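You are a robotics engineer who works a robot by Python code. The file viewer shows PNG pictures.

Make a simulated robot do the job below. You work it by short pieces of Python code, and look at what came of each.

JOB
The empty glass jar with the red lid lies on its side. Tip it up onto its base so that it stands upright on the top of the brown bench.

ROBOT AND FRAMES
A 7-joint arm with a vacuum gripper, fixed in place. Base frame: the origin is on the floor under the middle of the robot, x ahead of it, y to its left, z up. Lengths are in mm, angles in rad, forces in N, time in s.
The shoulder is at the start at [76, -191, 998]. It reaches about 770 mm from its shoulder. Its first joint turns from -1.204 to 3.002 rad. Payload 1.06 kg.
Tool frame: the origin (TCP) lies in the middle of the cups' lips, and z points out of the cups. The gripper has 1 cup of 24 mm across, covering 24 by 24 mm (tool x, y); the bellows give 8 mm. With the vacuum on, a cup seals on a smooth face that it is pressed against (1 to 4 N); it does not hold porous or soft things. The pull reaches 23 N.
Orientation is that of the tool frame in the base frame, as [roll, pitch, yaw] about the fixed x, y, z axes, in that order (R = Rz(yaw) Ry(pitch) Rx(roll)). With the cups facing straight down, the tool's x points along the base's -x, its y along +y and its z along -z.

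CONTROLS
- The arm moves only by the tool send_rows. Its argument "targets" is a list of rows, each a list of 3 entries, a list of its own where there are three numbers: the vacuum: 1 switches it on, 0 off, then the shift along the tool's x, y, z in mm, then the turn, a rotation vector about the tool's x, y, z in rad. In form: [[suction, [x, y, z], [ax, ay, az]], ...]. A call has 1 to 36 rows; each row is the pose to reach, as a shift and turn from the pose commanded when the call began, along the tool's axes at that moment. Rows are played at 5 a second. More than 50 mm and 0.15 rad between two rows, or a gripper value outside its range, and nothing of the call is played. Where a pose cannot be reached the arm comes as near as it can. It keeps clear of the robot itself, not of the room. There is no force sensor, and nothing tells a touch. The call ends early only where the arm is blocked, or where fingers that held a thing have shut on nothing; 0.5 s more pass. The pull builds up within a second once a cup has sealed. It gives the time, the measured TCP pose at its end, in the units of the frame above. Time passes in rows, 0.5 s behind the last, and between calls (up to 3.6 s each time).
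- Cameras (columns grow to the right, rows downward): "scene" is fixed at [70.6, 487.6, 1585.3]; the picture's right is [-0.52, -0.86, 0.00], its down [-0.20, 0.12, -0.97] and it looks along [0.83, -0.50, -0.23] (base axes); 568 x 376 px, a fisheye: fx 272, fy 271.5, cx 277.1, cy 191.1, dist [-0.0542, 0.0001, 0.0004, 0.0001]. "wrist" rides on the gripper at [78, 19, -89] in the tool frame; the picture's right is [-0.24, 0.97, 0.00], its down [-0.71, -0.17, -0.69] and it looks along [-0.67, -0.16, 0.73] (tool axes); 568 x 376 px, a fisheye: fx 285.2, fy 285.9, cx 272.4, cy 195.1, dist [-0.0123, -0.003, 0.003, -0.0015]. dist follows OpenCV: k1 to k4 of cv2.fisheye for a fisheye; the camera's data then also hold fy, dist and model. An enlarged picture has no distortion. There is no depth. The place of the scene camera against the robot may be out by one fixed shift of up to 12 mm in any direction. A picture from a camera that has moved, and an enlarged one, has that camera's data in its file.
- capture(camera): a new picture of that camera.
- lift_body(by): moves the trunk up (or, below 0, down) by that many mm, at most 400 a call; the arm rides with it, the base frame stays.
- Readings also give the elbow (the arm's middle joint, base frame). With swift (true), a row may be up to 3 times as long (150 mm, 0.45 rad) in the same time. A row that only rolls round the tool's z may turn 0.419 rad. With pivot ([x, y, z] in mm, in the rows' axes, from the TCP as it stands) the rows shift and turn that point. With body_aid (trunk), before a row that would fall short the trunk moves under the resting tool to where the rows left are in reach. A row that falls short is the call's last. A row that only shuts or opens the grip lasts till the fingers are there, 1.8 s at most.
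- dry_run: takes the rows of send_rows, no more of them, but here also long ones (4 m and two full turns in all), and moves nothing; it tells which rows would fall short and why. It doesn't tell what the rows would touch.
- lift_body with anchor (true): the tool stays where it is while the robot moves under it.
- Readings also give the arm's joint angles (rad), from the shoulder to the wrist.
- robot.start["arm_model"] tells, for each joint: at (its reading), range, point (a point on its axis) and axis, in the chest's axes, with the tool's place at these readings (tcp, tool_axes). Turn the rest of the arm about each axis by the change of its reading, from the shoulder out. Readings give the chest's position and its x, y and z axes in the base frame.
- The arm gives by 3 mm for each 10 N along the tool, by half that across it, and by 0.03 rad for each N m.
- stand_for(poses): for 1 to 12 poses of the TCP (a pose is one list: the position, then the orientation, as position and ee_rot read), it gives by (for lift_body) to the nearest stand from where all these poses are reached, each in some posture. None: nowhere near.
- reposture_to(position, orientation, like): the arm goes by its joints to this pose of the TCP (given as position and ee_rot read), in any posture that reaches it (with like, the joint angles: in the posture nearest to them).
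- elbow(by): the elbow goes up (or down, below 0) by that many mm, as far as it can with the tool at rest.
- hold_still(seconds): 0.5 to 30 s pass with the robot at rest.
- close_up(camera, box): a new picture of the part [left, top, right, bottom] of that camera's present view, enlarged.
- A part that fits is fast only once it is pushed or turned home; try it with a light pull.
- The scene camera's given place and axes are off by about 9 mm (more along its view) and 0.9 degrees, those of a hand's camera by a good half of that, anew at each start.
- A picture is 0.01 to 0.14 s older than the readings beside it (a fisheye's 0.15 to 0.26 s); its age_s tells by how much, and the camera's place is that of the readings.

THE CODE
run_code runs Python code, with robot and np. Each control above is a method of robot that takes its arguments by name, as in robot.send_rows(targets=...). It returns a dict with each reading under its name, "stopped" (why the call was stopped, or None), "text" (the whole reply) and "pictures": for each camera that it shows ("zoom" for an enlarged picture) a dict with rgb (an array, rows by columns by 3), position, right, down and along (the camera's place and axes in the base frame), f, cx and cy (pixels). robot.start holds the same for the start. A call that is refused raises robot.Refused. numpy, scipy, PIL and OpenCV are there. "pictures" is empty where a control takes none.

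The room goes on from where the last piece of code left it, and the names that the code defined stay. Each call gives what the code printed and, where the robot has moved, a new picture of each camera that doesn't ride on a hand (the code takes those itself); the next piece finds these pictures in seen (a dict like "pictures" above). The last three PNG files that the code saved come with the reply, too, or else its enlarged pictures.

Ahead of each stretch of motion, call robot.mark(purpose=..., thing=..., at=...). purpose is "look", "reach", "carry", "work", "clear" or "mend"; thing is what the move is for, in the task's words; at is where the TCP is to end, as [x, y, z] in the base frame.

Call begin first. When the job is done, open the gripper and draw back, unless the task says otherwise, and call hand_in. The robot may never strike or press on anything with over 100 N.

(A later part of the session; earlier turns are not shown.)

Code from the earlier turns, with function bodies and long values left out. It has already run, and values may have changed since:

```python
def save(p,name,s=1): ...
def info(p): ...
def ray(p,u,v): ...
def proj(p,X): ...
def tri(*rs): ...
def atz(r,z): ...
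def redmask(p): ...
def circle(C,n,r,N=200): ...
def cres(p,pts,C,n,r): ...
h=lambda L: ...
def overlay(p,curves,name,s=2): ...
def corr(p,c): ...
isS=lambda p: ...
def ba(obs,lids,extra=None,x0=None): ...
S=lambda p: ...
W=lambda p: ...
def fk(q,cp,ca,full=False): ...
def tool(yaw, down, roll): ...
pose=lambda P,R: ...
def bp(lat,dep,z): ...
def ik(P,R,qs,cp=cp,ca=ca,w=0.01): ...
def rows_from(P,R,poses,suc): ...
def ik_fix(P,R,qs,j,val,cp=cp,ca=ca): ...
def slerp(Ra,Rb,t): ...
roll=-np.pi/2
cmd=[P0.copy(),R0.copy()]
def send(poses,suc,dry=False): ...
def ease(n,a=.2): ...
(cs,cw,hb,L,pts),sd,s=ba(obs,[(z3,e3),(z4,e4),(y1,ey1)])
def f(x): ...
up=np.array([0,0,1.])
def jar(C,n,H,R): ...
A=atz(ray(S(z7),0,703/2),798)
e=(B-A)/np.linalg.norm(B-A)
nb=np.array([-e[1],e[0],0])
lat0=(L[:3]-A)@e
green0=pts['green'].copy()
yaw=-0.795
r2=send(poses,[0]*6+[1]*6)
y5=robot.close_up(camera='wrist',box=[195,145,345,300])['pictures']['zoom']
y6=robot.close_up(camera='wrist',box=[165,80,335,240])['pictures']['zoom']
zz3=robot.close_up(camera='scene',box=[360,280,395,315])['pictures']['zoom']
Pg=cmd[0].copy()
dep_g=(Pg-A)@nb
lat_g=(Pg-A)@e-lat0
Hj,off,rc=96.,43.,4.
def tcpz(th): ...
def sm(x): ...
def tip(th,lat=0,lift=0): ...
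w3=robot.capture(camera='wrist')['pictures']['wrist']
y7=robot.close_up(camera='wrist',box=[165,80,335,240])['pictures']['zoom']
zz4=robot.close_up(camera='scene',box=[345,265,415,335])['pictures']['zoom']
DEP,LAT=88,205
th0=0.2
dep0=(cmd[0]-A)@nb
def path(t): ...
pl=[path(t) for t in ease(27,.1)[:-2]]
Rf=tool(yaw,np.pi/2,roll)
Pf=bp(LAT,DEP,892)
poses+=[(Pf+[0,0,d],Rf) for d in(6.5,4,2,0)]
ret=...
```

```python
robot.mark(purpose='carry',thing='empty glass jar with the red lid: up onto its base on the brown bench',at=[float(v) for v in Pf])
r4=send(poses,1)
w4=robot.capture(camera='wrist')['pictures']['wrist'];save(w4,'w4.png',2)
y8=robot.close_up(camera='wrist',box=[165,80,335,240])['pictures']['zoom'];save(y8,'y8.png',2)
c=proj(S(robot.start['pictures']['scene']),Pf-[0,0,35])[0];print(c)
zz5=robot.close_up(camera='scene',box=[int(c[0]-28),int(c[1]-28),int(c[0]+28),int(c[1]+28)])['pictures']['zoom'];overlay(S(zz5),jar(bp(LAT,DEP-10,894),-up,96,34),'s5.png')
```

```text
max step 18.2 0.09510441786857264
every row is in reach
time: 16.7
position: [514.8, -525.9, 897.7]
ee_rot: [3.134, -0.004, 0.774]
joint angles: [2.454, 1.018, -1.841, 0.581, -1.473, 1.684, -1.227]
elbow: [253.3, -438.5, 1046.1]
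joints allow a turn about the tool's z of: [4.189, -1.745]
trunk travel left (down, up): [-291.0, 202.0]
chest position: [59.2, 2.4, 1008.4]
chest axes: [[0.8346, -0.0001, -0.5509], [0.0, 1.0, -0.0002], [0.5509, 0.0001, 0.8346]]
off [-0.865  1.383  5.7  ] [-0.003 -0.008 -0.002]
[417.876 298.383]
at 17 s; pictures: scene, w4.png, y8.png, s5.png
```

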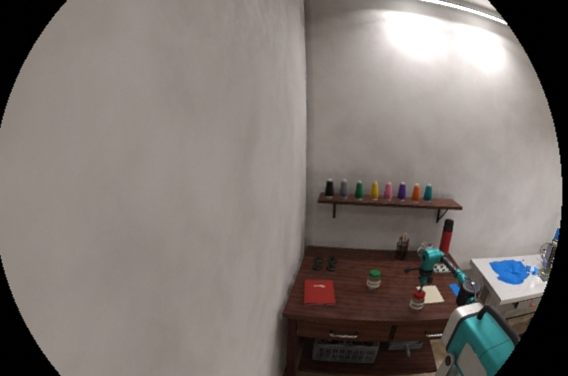

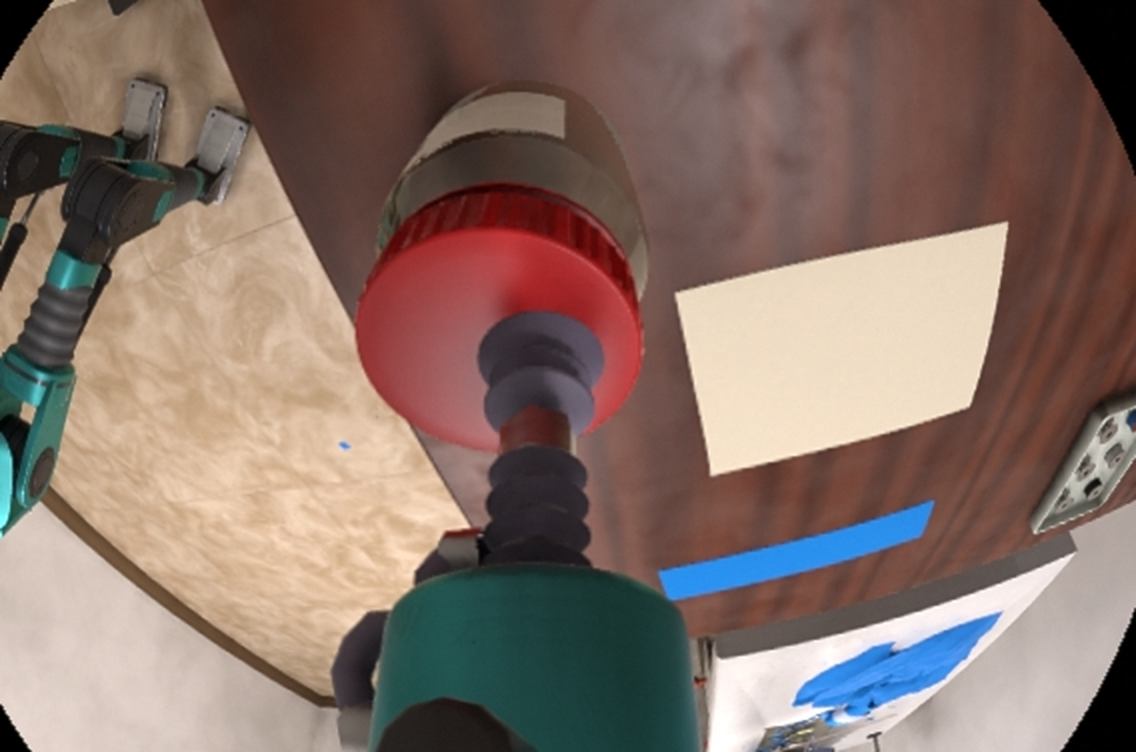

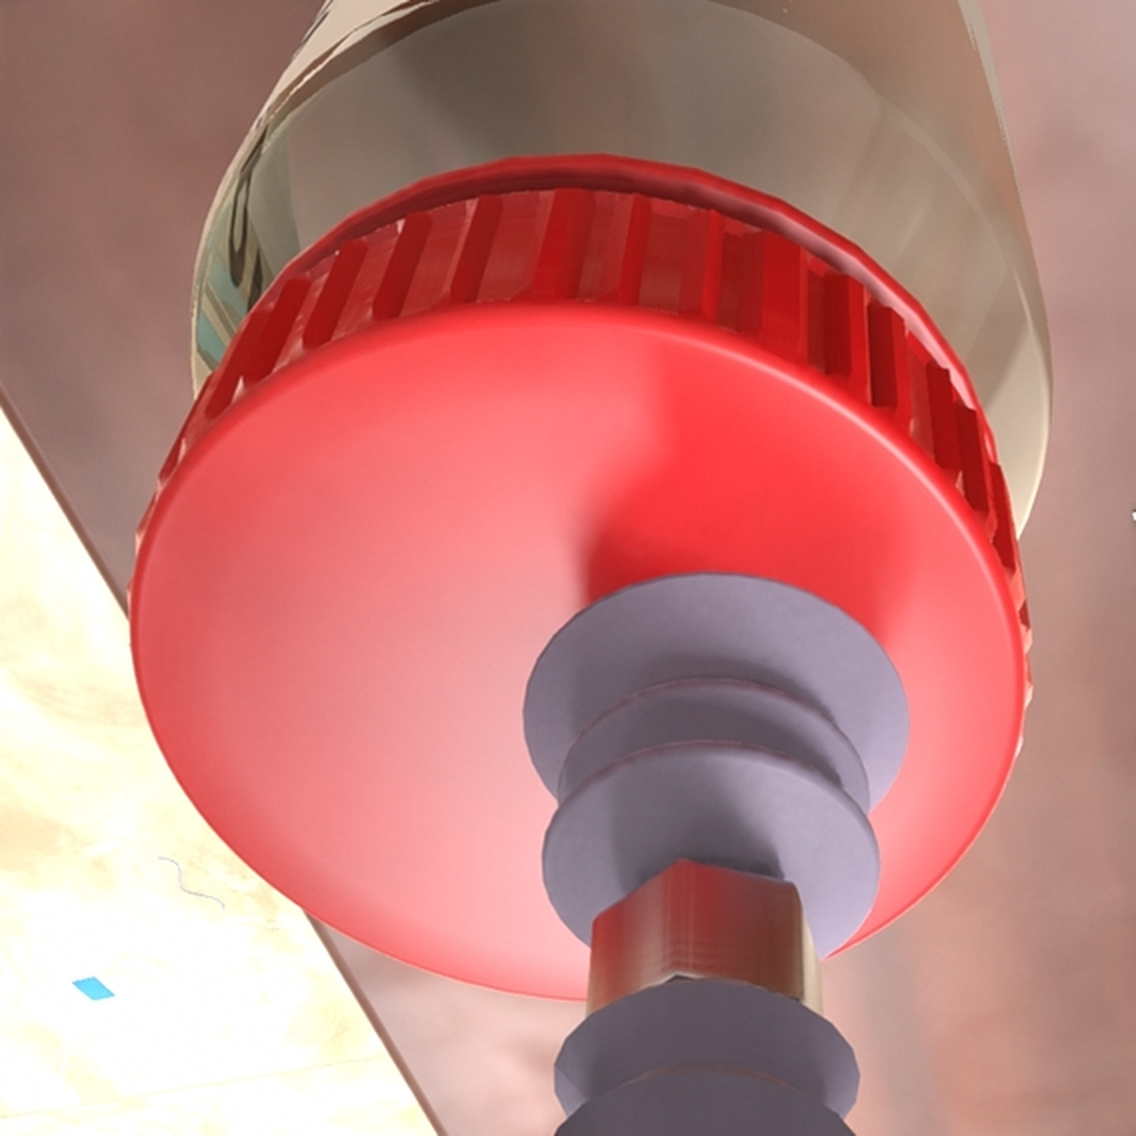

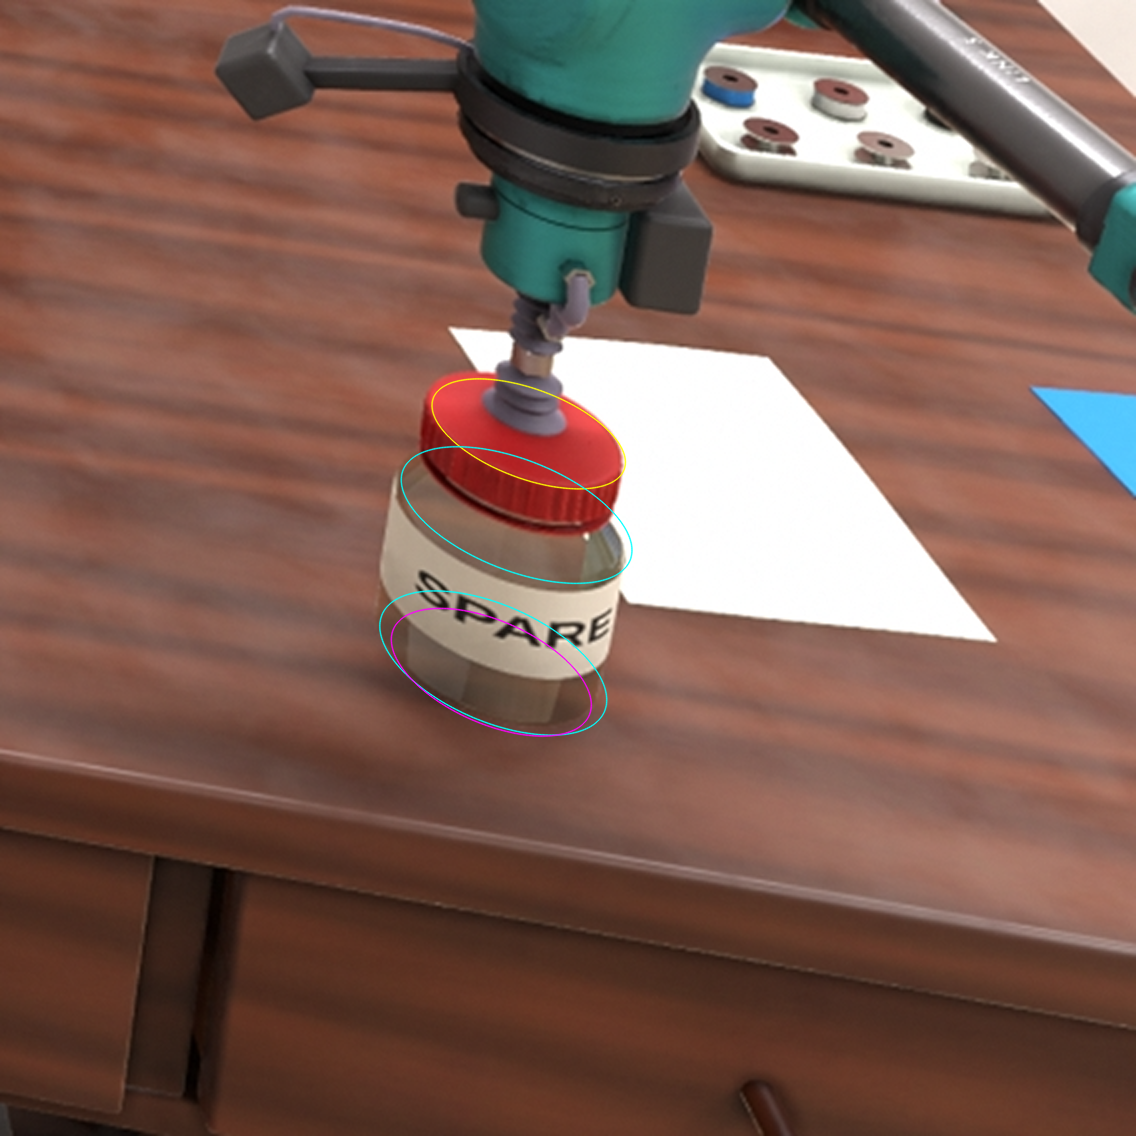

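```python
rr=robot.close_up(camera='wrist',box=[195,145,345,300]);print(rr['text']);y9=rr['pictures']['zoom'];save(y9,'y9.png',2);print(y9['position'],y8['position'])
y10=robot.close_up(camera='wrist',box=[320,100,520,310])['pictures']['zoom'];overlay(W(y10),[(pts[k],(255,0,0)) for k in('p1','p2','p3','p4','b1','b2','b3','b4')],'y10.png')
zz6=robot.close_up(camera='scene',box=[390,235,510,345])['pictures']['zoom'];save(zz6,'s6.png',2)
```

```text
3.44 times; it has an f, cx and cy of its own
[ 582.3 -485.   986.9] [ 582.3 -485.   986.9]
at 17 s; pictures: y9.png, y10.png, s6.png
```

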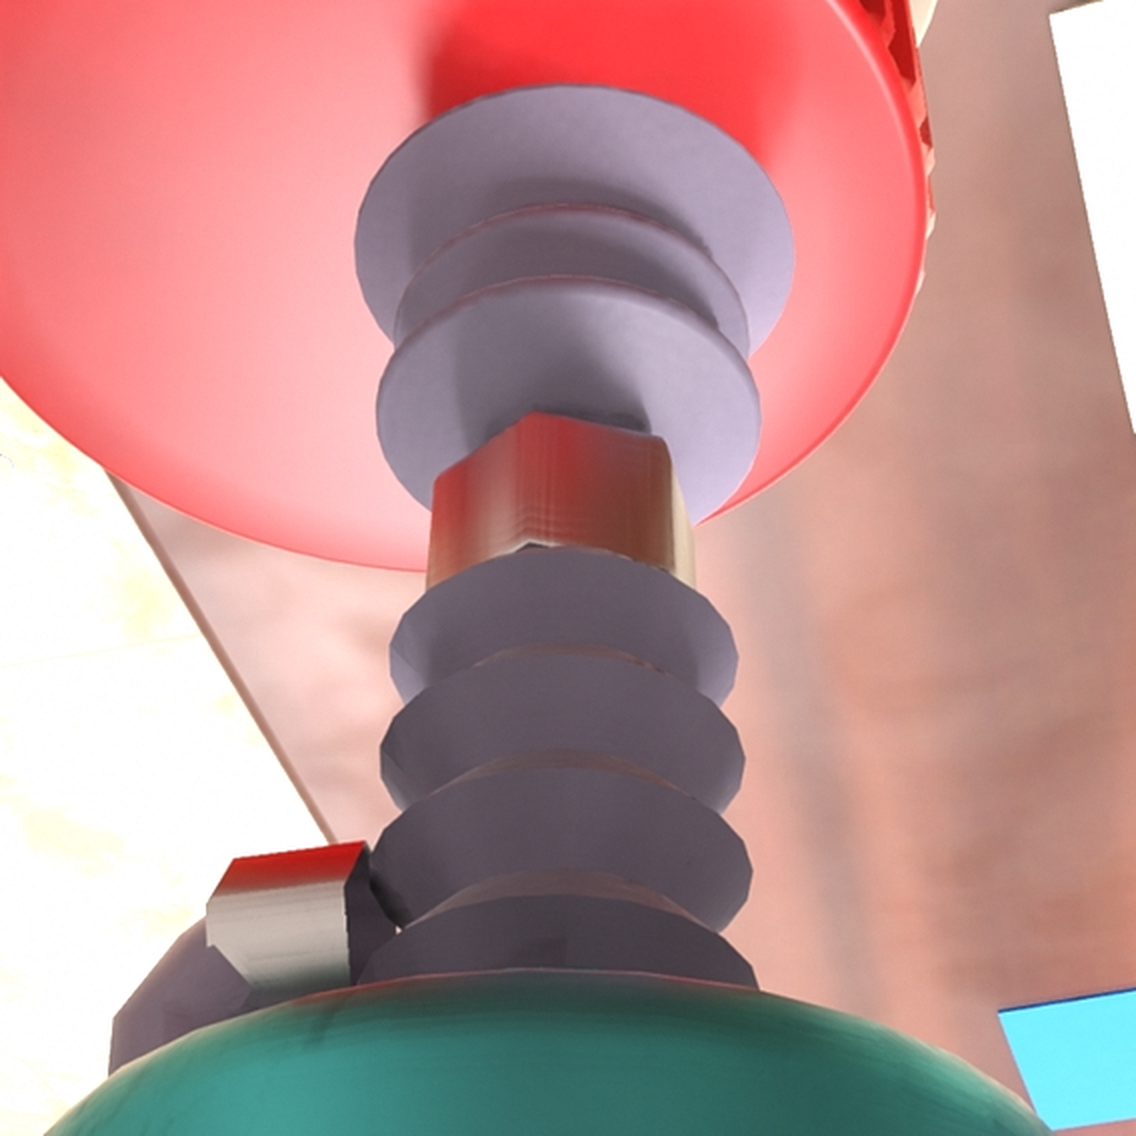

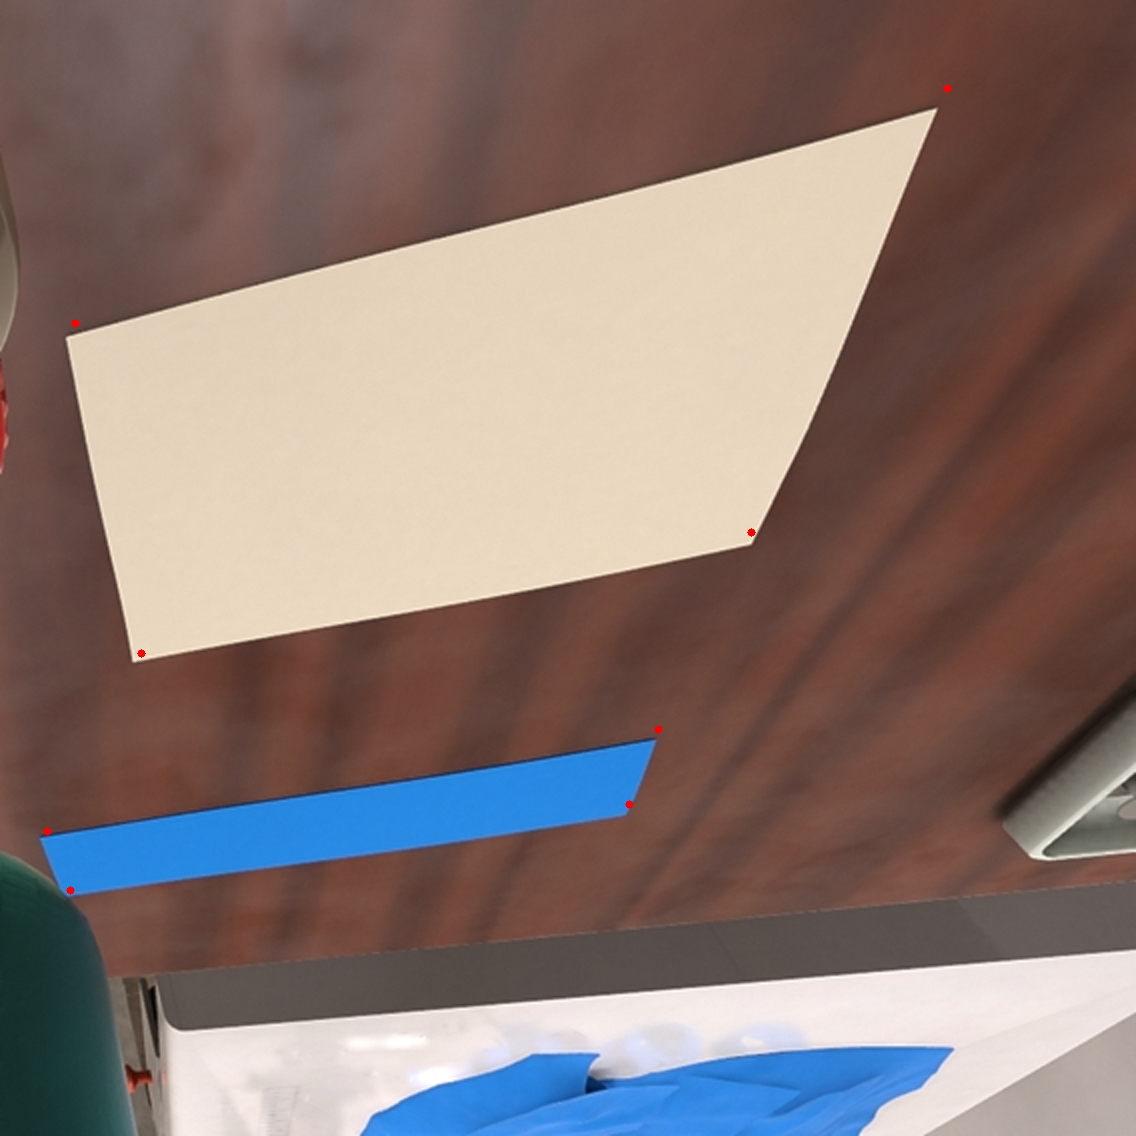

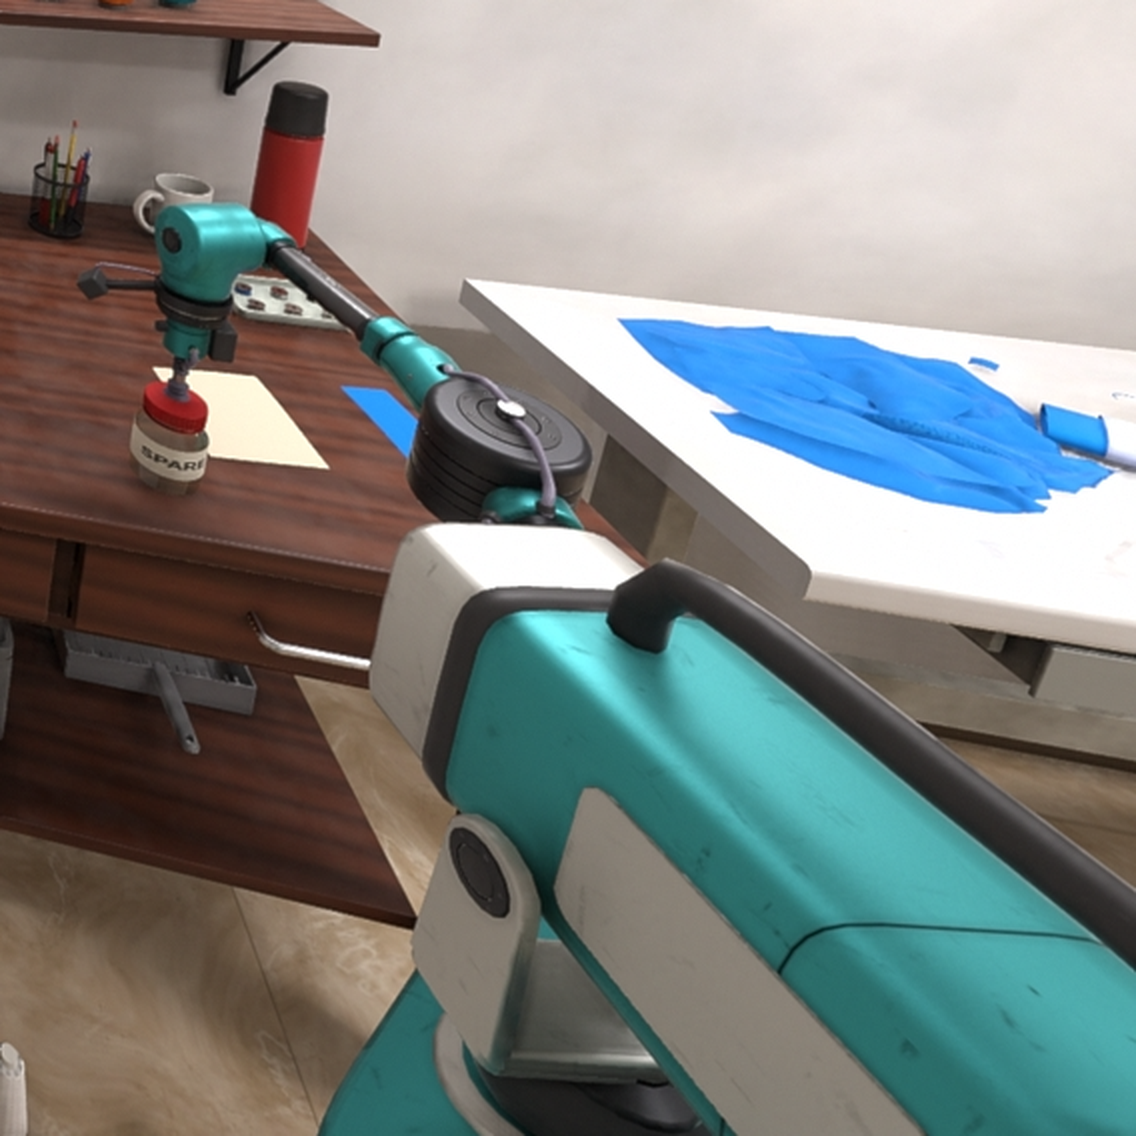

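```python
Pf2=Pf-[0,0,5]
robot.mark(purpose='carry',thing='empty glass jar with the red lid: up onto its base on the brown bench',at=[float(v) for v in Pf2])
r5=send([(Pf-[0,0,d],Rf) for d in(2,4,5)],1)
y11=robot.close_up(camera='wrist',box=[195,145,345,300])['pictures']['zoom'];save(y11,'y11.png',2)
zz7=robot.close_up(camera='scene',box=[int(c[0]-28),int(c[1]-28),int(c[0]+28),int(c[1]+28)])['pictures']['zoom'];overlay(S(zz7),jar(bp(LAT,DEP-10,894),-up,96,34),'s7.png')
```

```text
max step 2.0 0.0
every row is in reach
time: 17.8
position: [515.0, -526.5, 896.2]
ee_rot: [3.132, -0.006, 0.774]
joint angles: [2.449, 1.021, -1.84, 0.583, -1.471, 1.679, -1.229]
elbow: [252.2, -435.2, 1042.5]
joints allow a turn about the tool's z of: [4.189, -1.745]
trunk travel left (down, up): [-291.0, 202.0]
chest position: [58.5, -0.3, 1009.0]
chest axes: [[0.8347, -0.0002, -0.5507], [0.0, 1.0, -0.0004], [0.5507, 0.0004, 0.8347]]
off [-0.665  0.783  9.2  ] [-0.003 -0.011 -0.002]
at 18 s; pictures: scene, y11.png, s7.png
```

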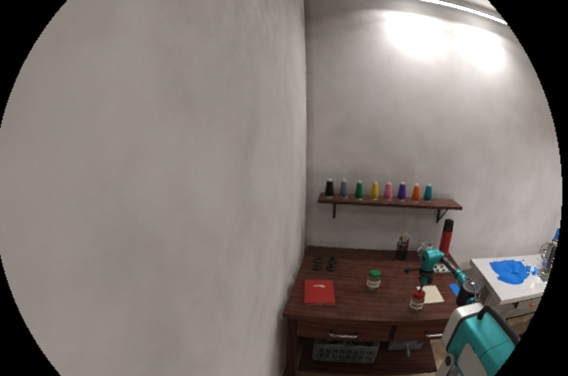

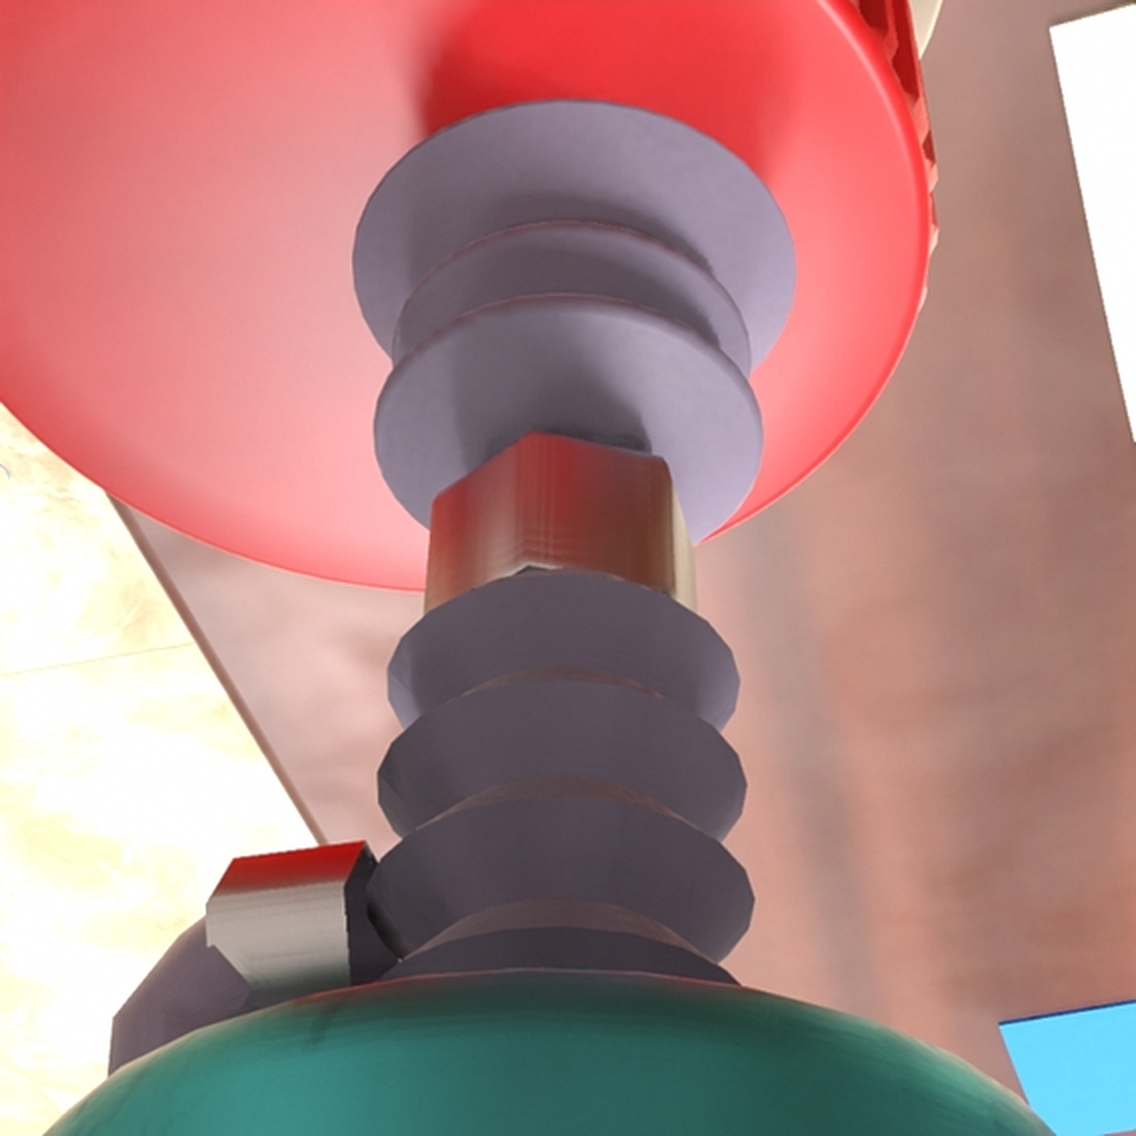

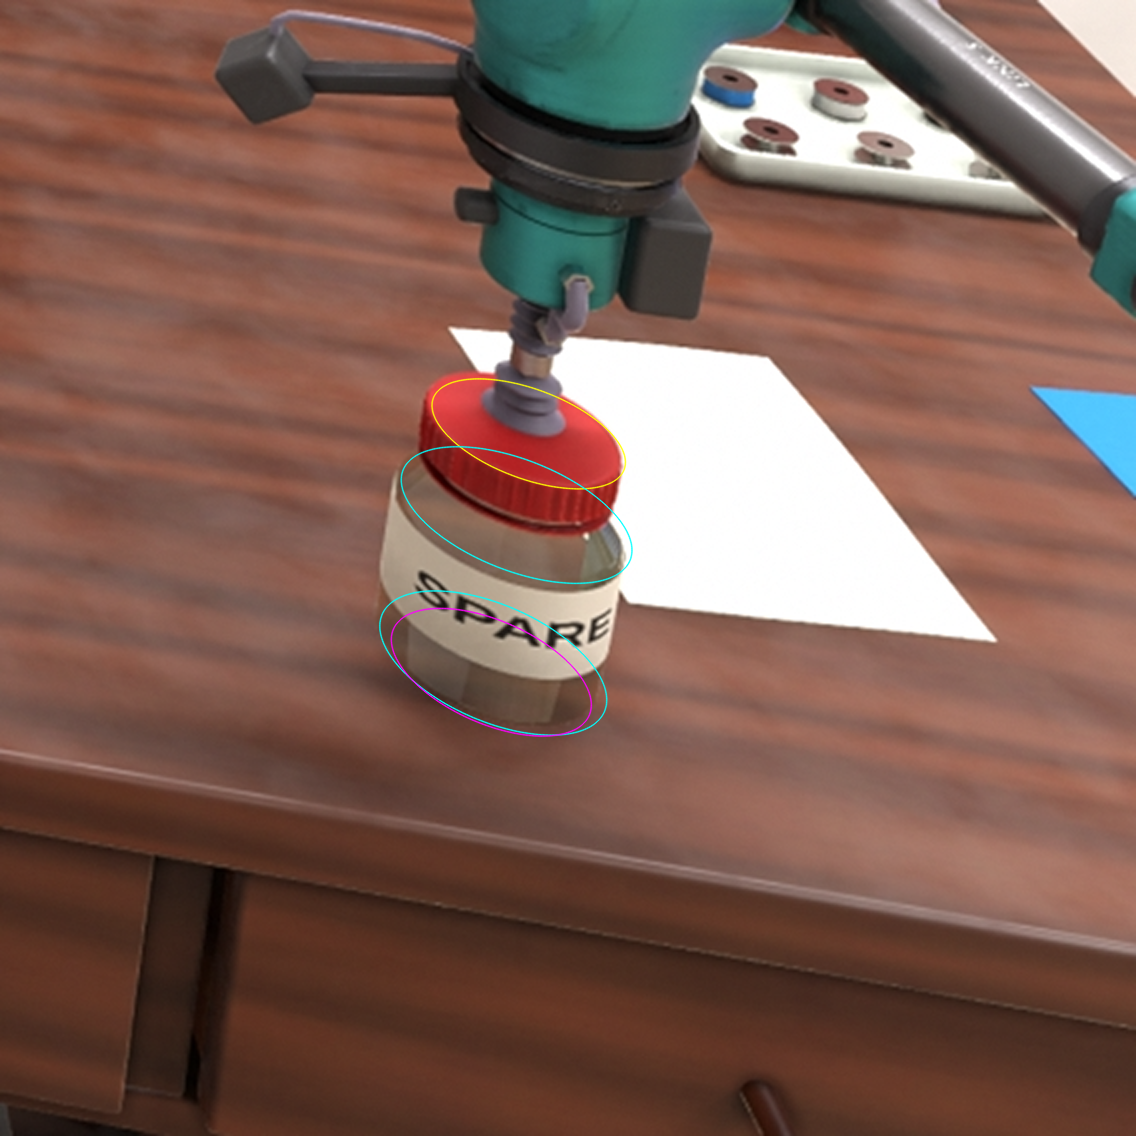

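```python
ret=[(Pf+[0,0,z]-nb*b,tool(yaw,np.pi/2-a,roll)) for z,b,a in[(-5,0,0),(-1,0,0),(1.5,0,0),(3,0,0),(4.5,0,0),(9,0,0),(18,1,.02),(32,8,.08),(49,25,.16),(66,50,.23),(79,75,.28),(85,92,.3),(87,98,.31)]]
robot.mark(purpose='clear',thing='empty glass jar with the red lid',at=[float(v) for v in ret[-1][0]])
r6=send(ret,0)
w6=robot.capture(camera='wrist')['pictures']['wrist'];save(w6,'w6.png',2)
zz8=robot.close_up(camera='scene',box=[int(c[0]-28),int(c[1]-28),int(c[0]+28),int(c[1]+28)])['pictures']['zoom'];overlay(S(zz8),jar(bp(LAT,DEP-10,894),-up,96,34),'s8.png')
zz9=robot.close_up(camera='scene',box=[290,225,465,335])['pictures']['zoom'];overlay(S(zz9),jar(green0,-up,96,34)[:1],'s9.png')
```

```text
max step 30.2 0.07999999999999985
every row is in reach
time: 21.1
position: [444.0, -457.9, 979.3]
ee_rot: [2.827, -0.002, 0.777]
joint angles: [2.704, 1.36, -1.662, 1.48, -1.752, 1.82, -0.735]
elbow: [154.8, -483.7, 1042.9]
joints allow a turn about the tool's z of: [3.665, -2.269]
trunk travel left (down, up): [-291.0, 202.0]
chest position: [60.3, 0.2, 1008.9]
chest axes: [[0.8343, -0.0001, -0.5513], [0.0, 1.0, -0.0001], [0.5513, 0.0001, 0.8343]]
off [-2.706 -0.249  0.3  ] [-0.002 -0.005  0.001]
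at 21 s; pictures: scene, w6.png, s8.png, s9.png
```

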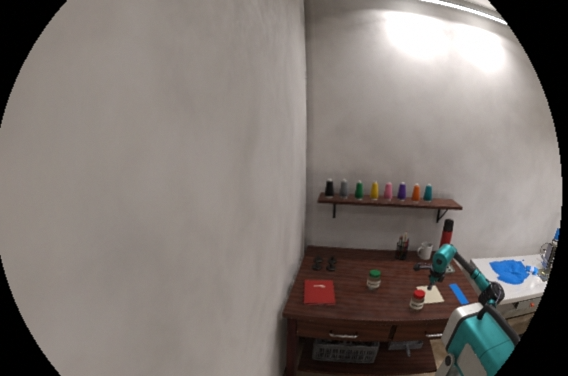

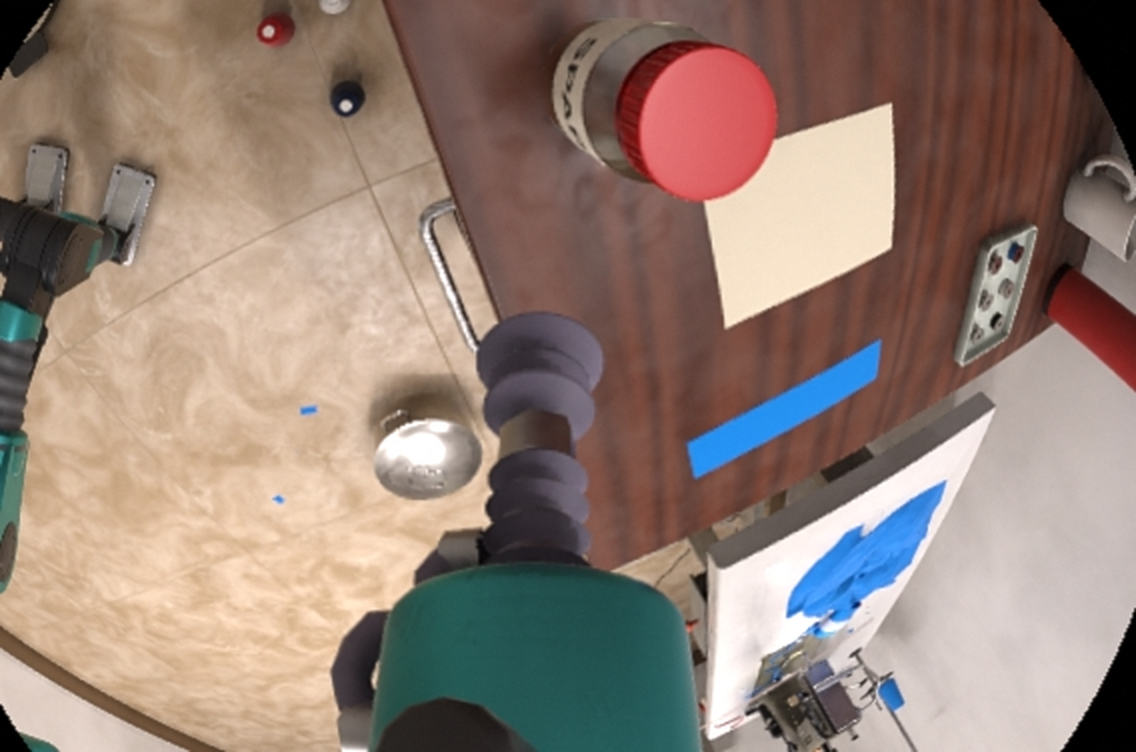

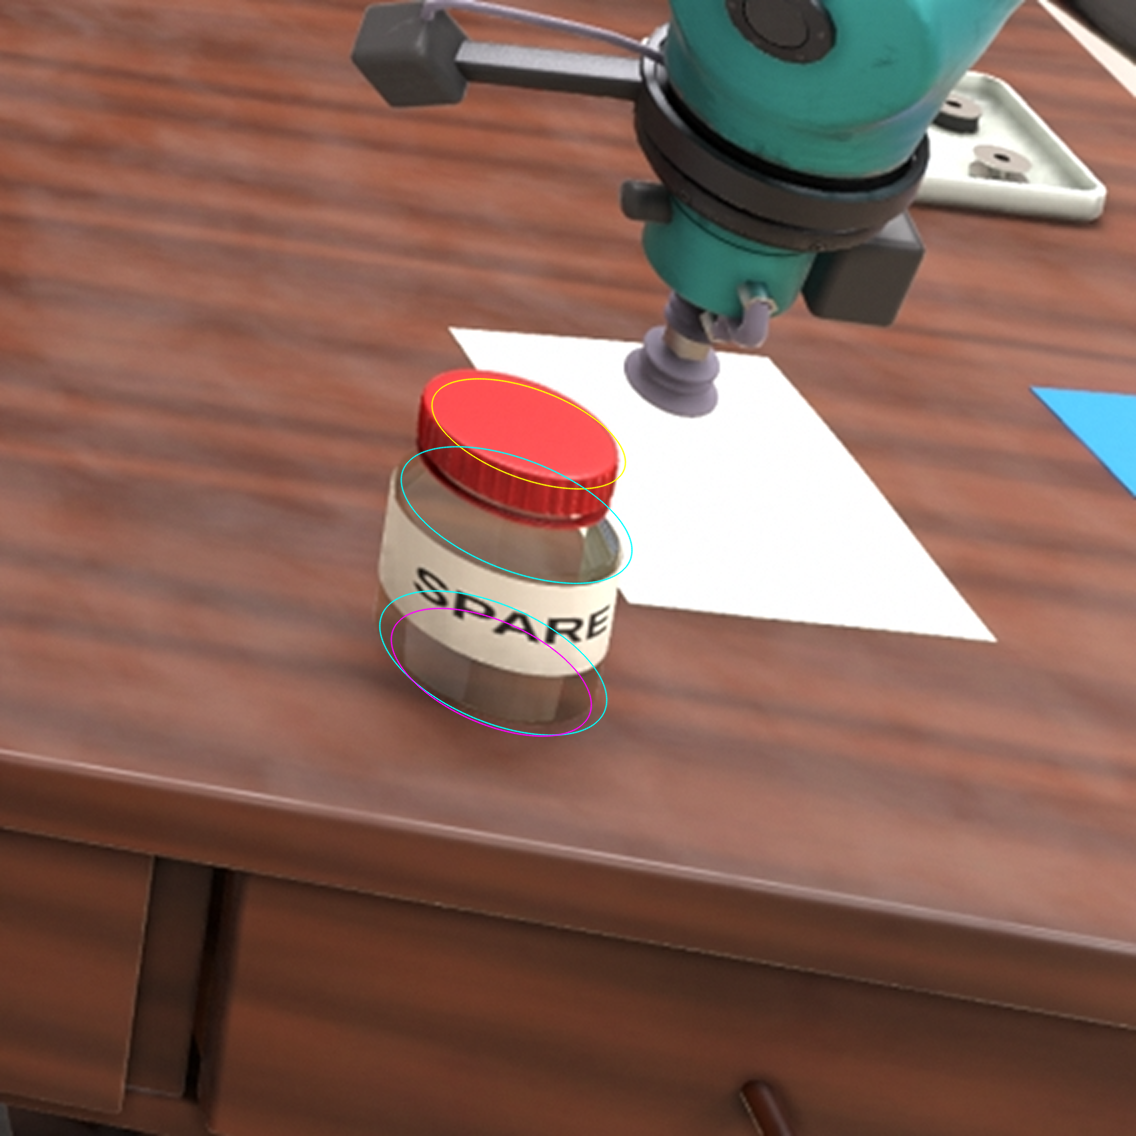

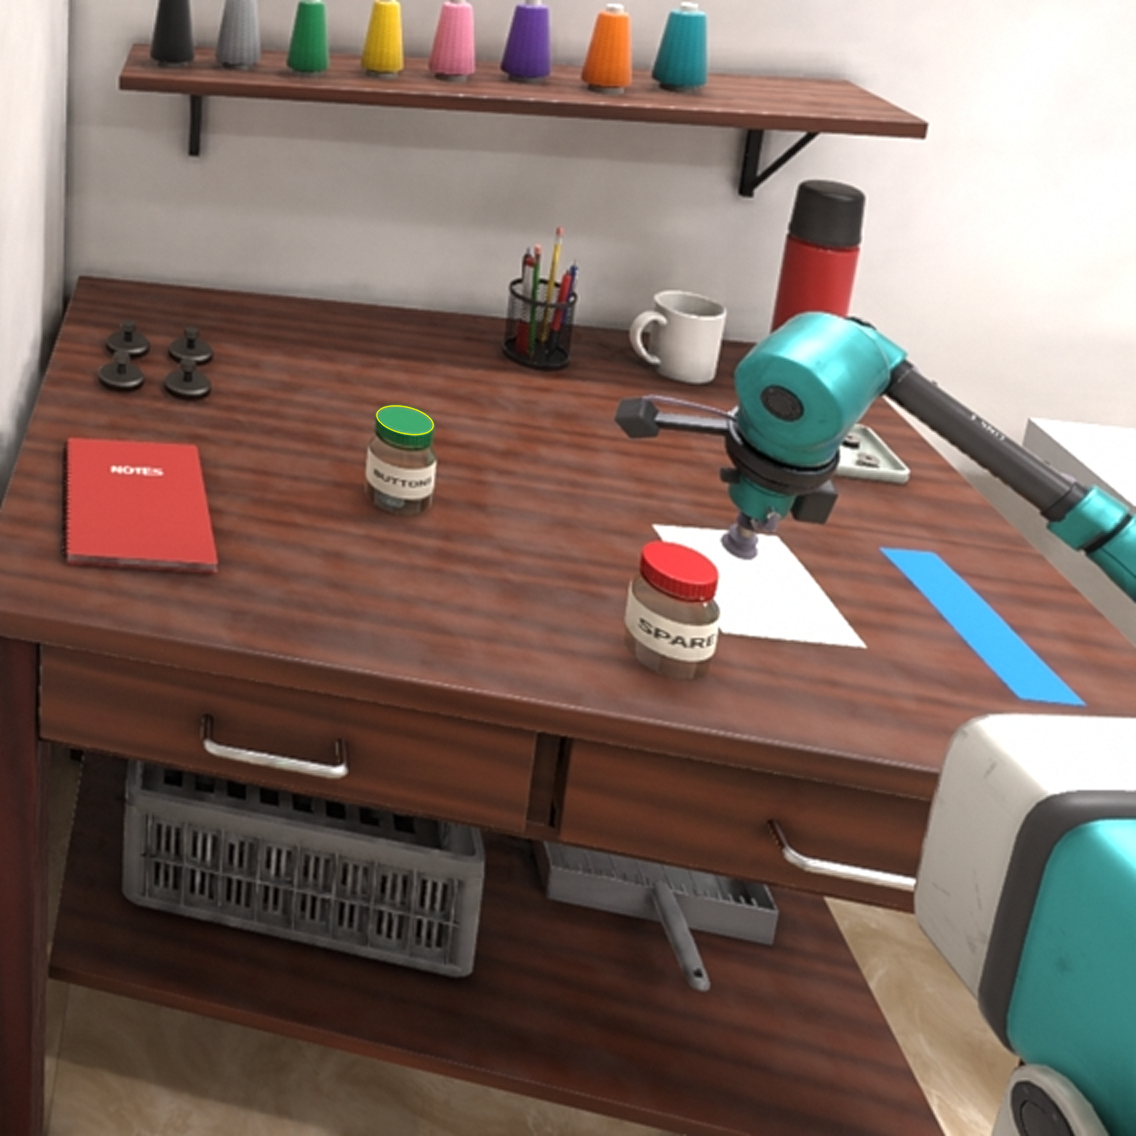

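Request:
hand_in()

```text
Handed in.
```

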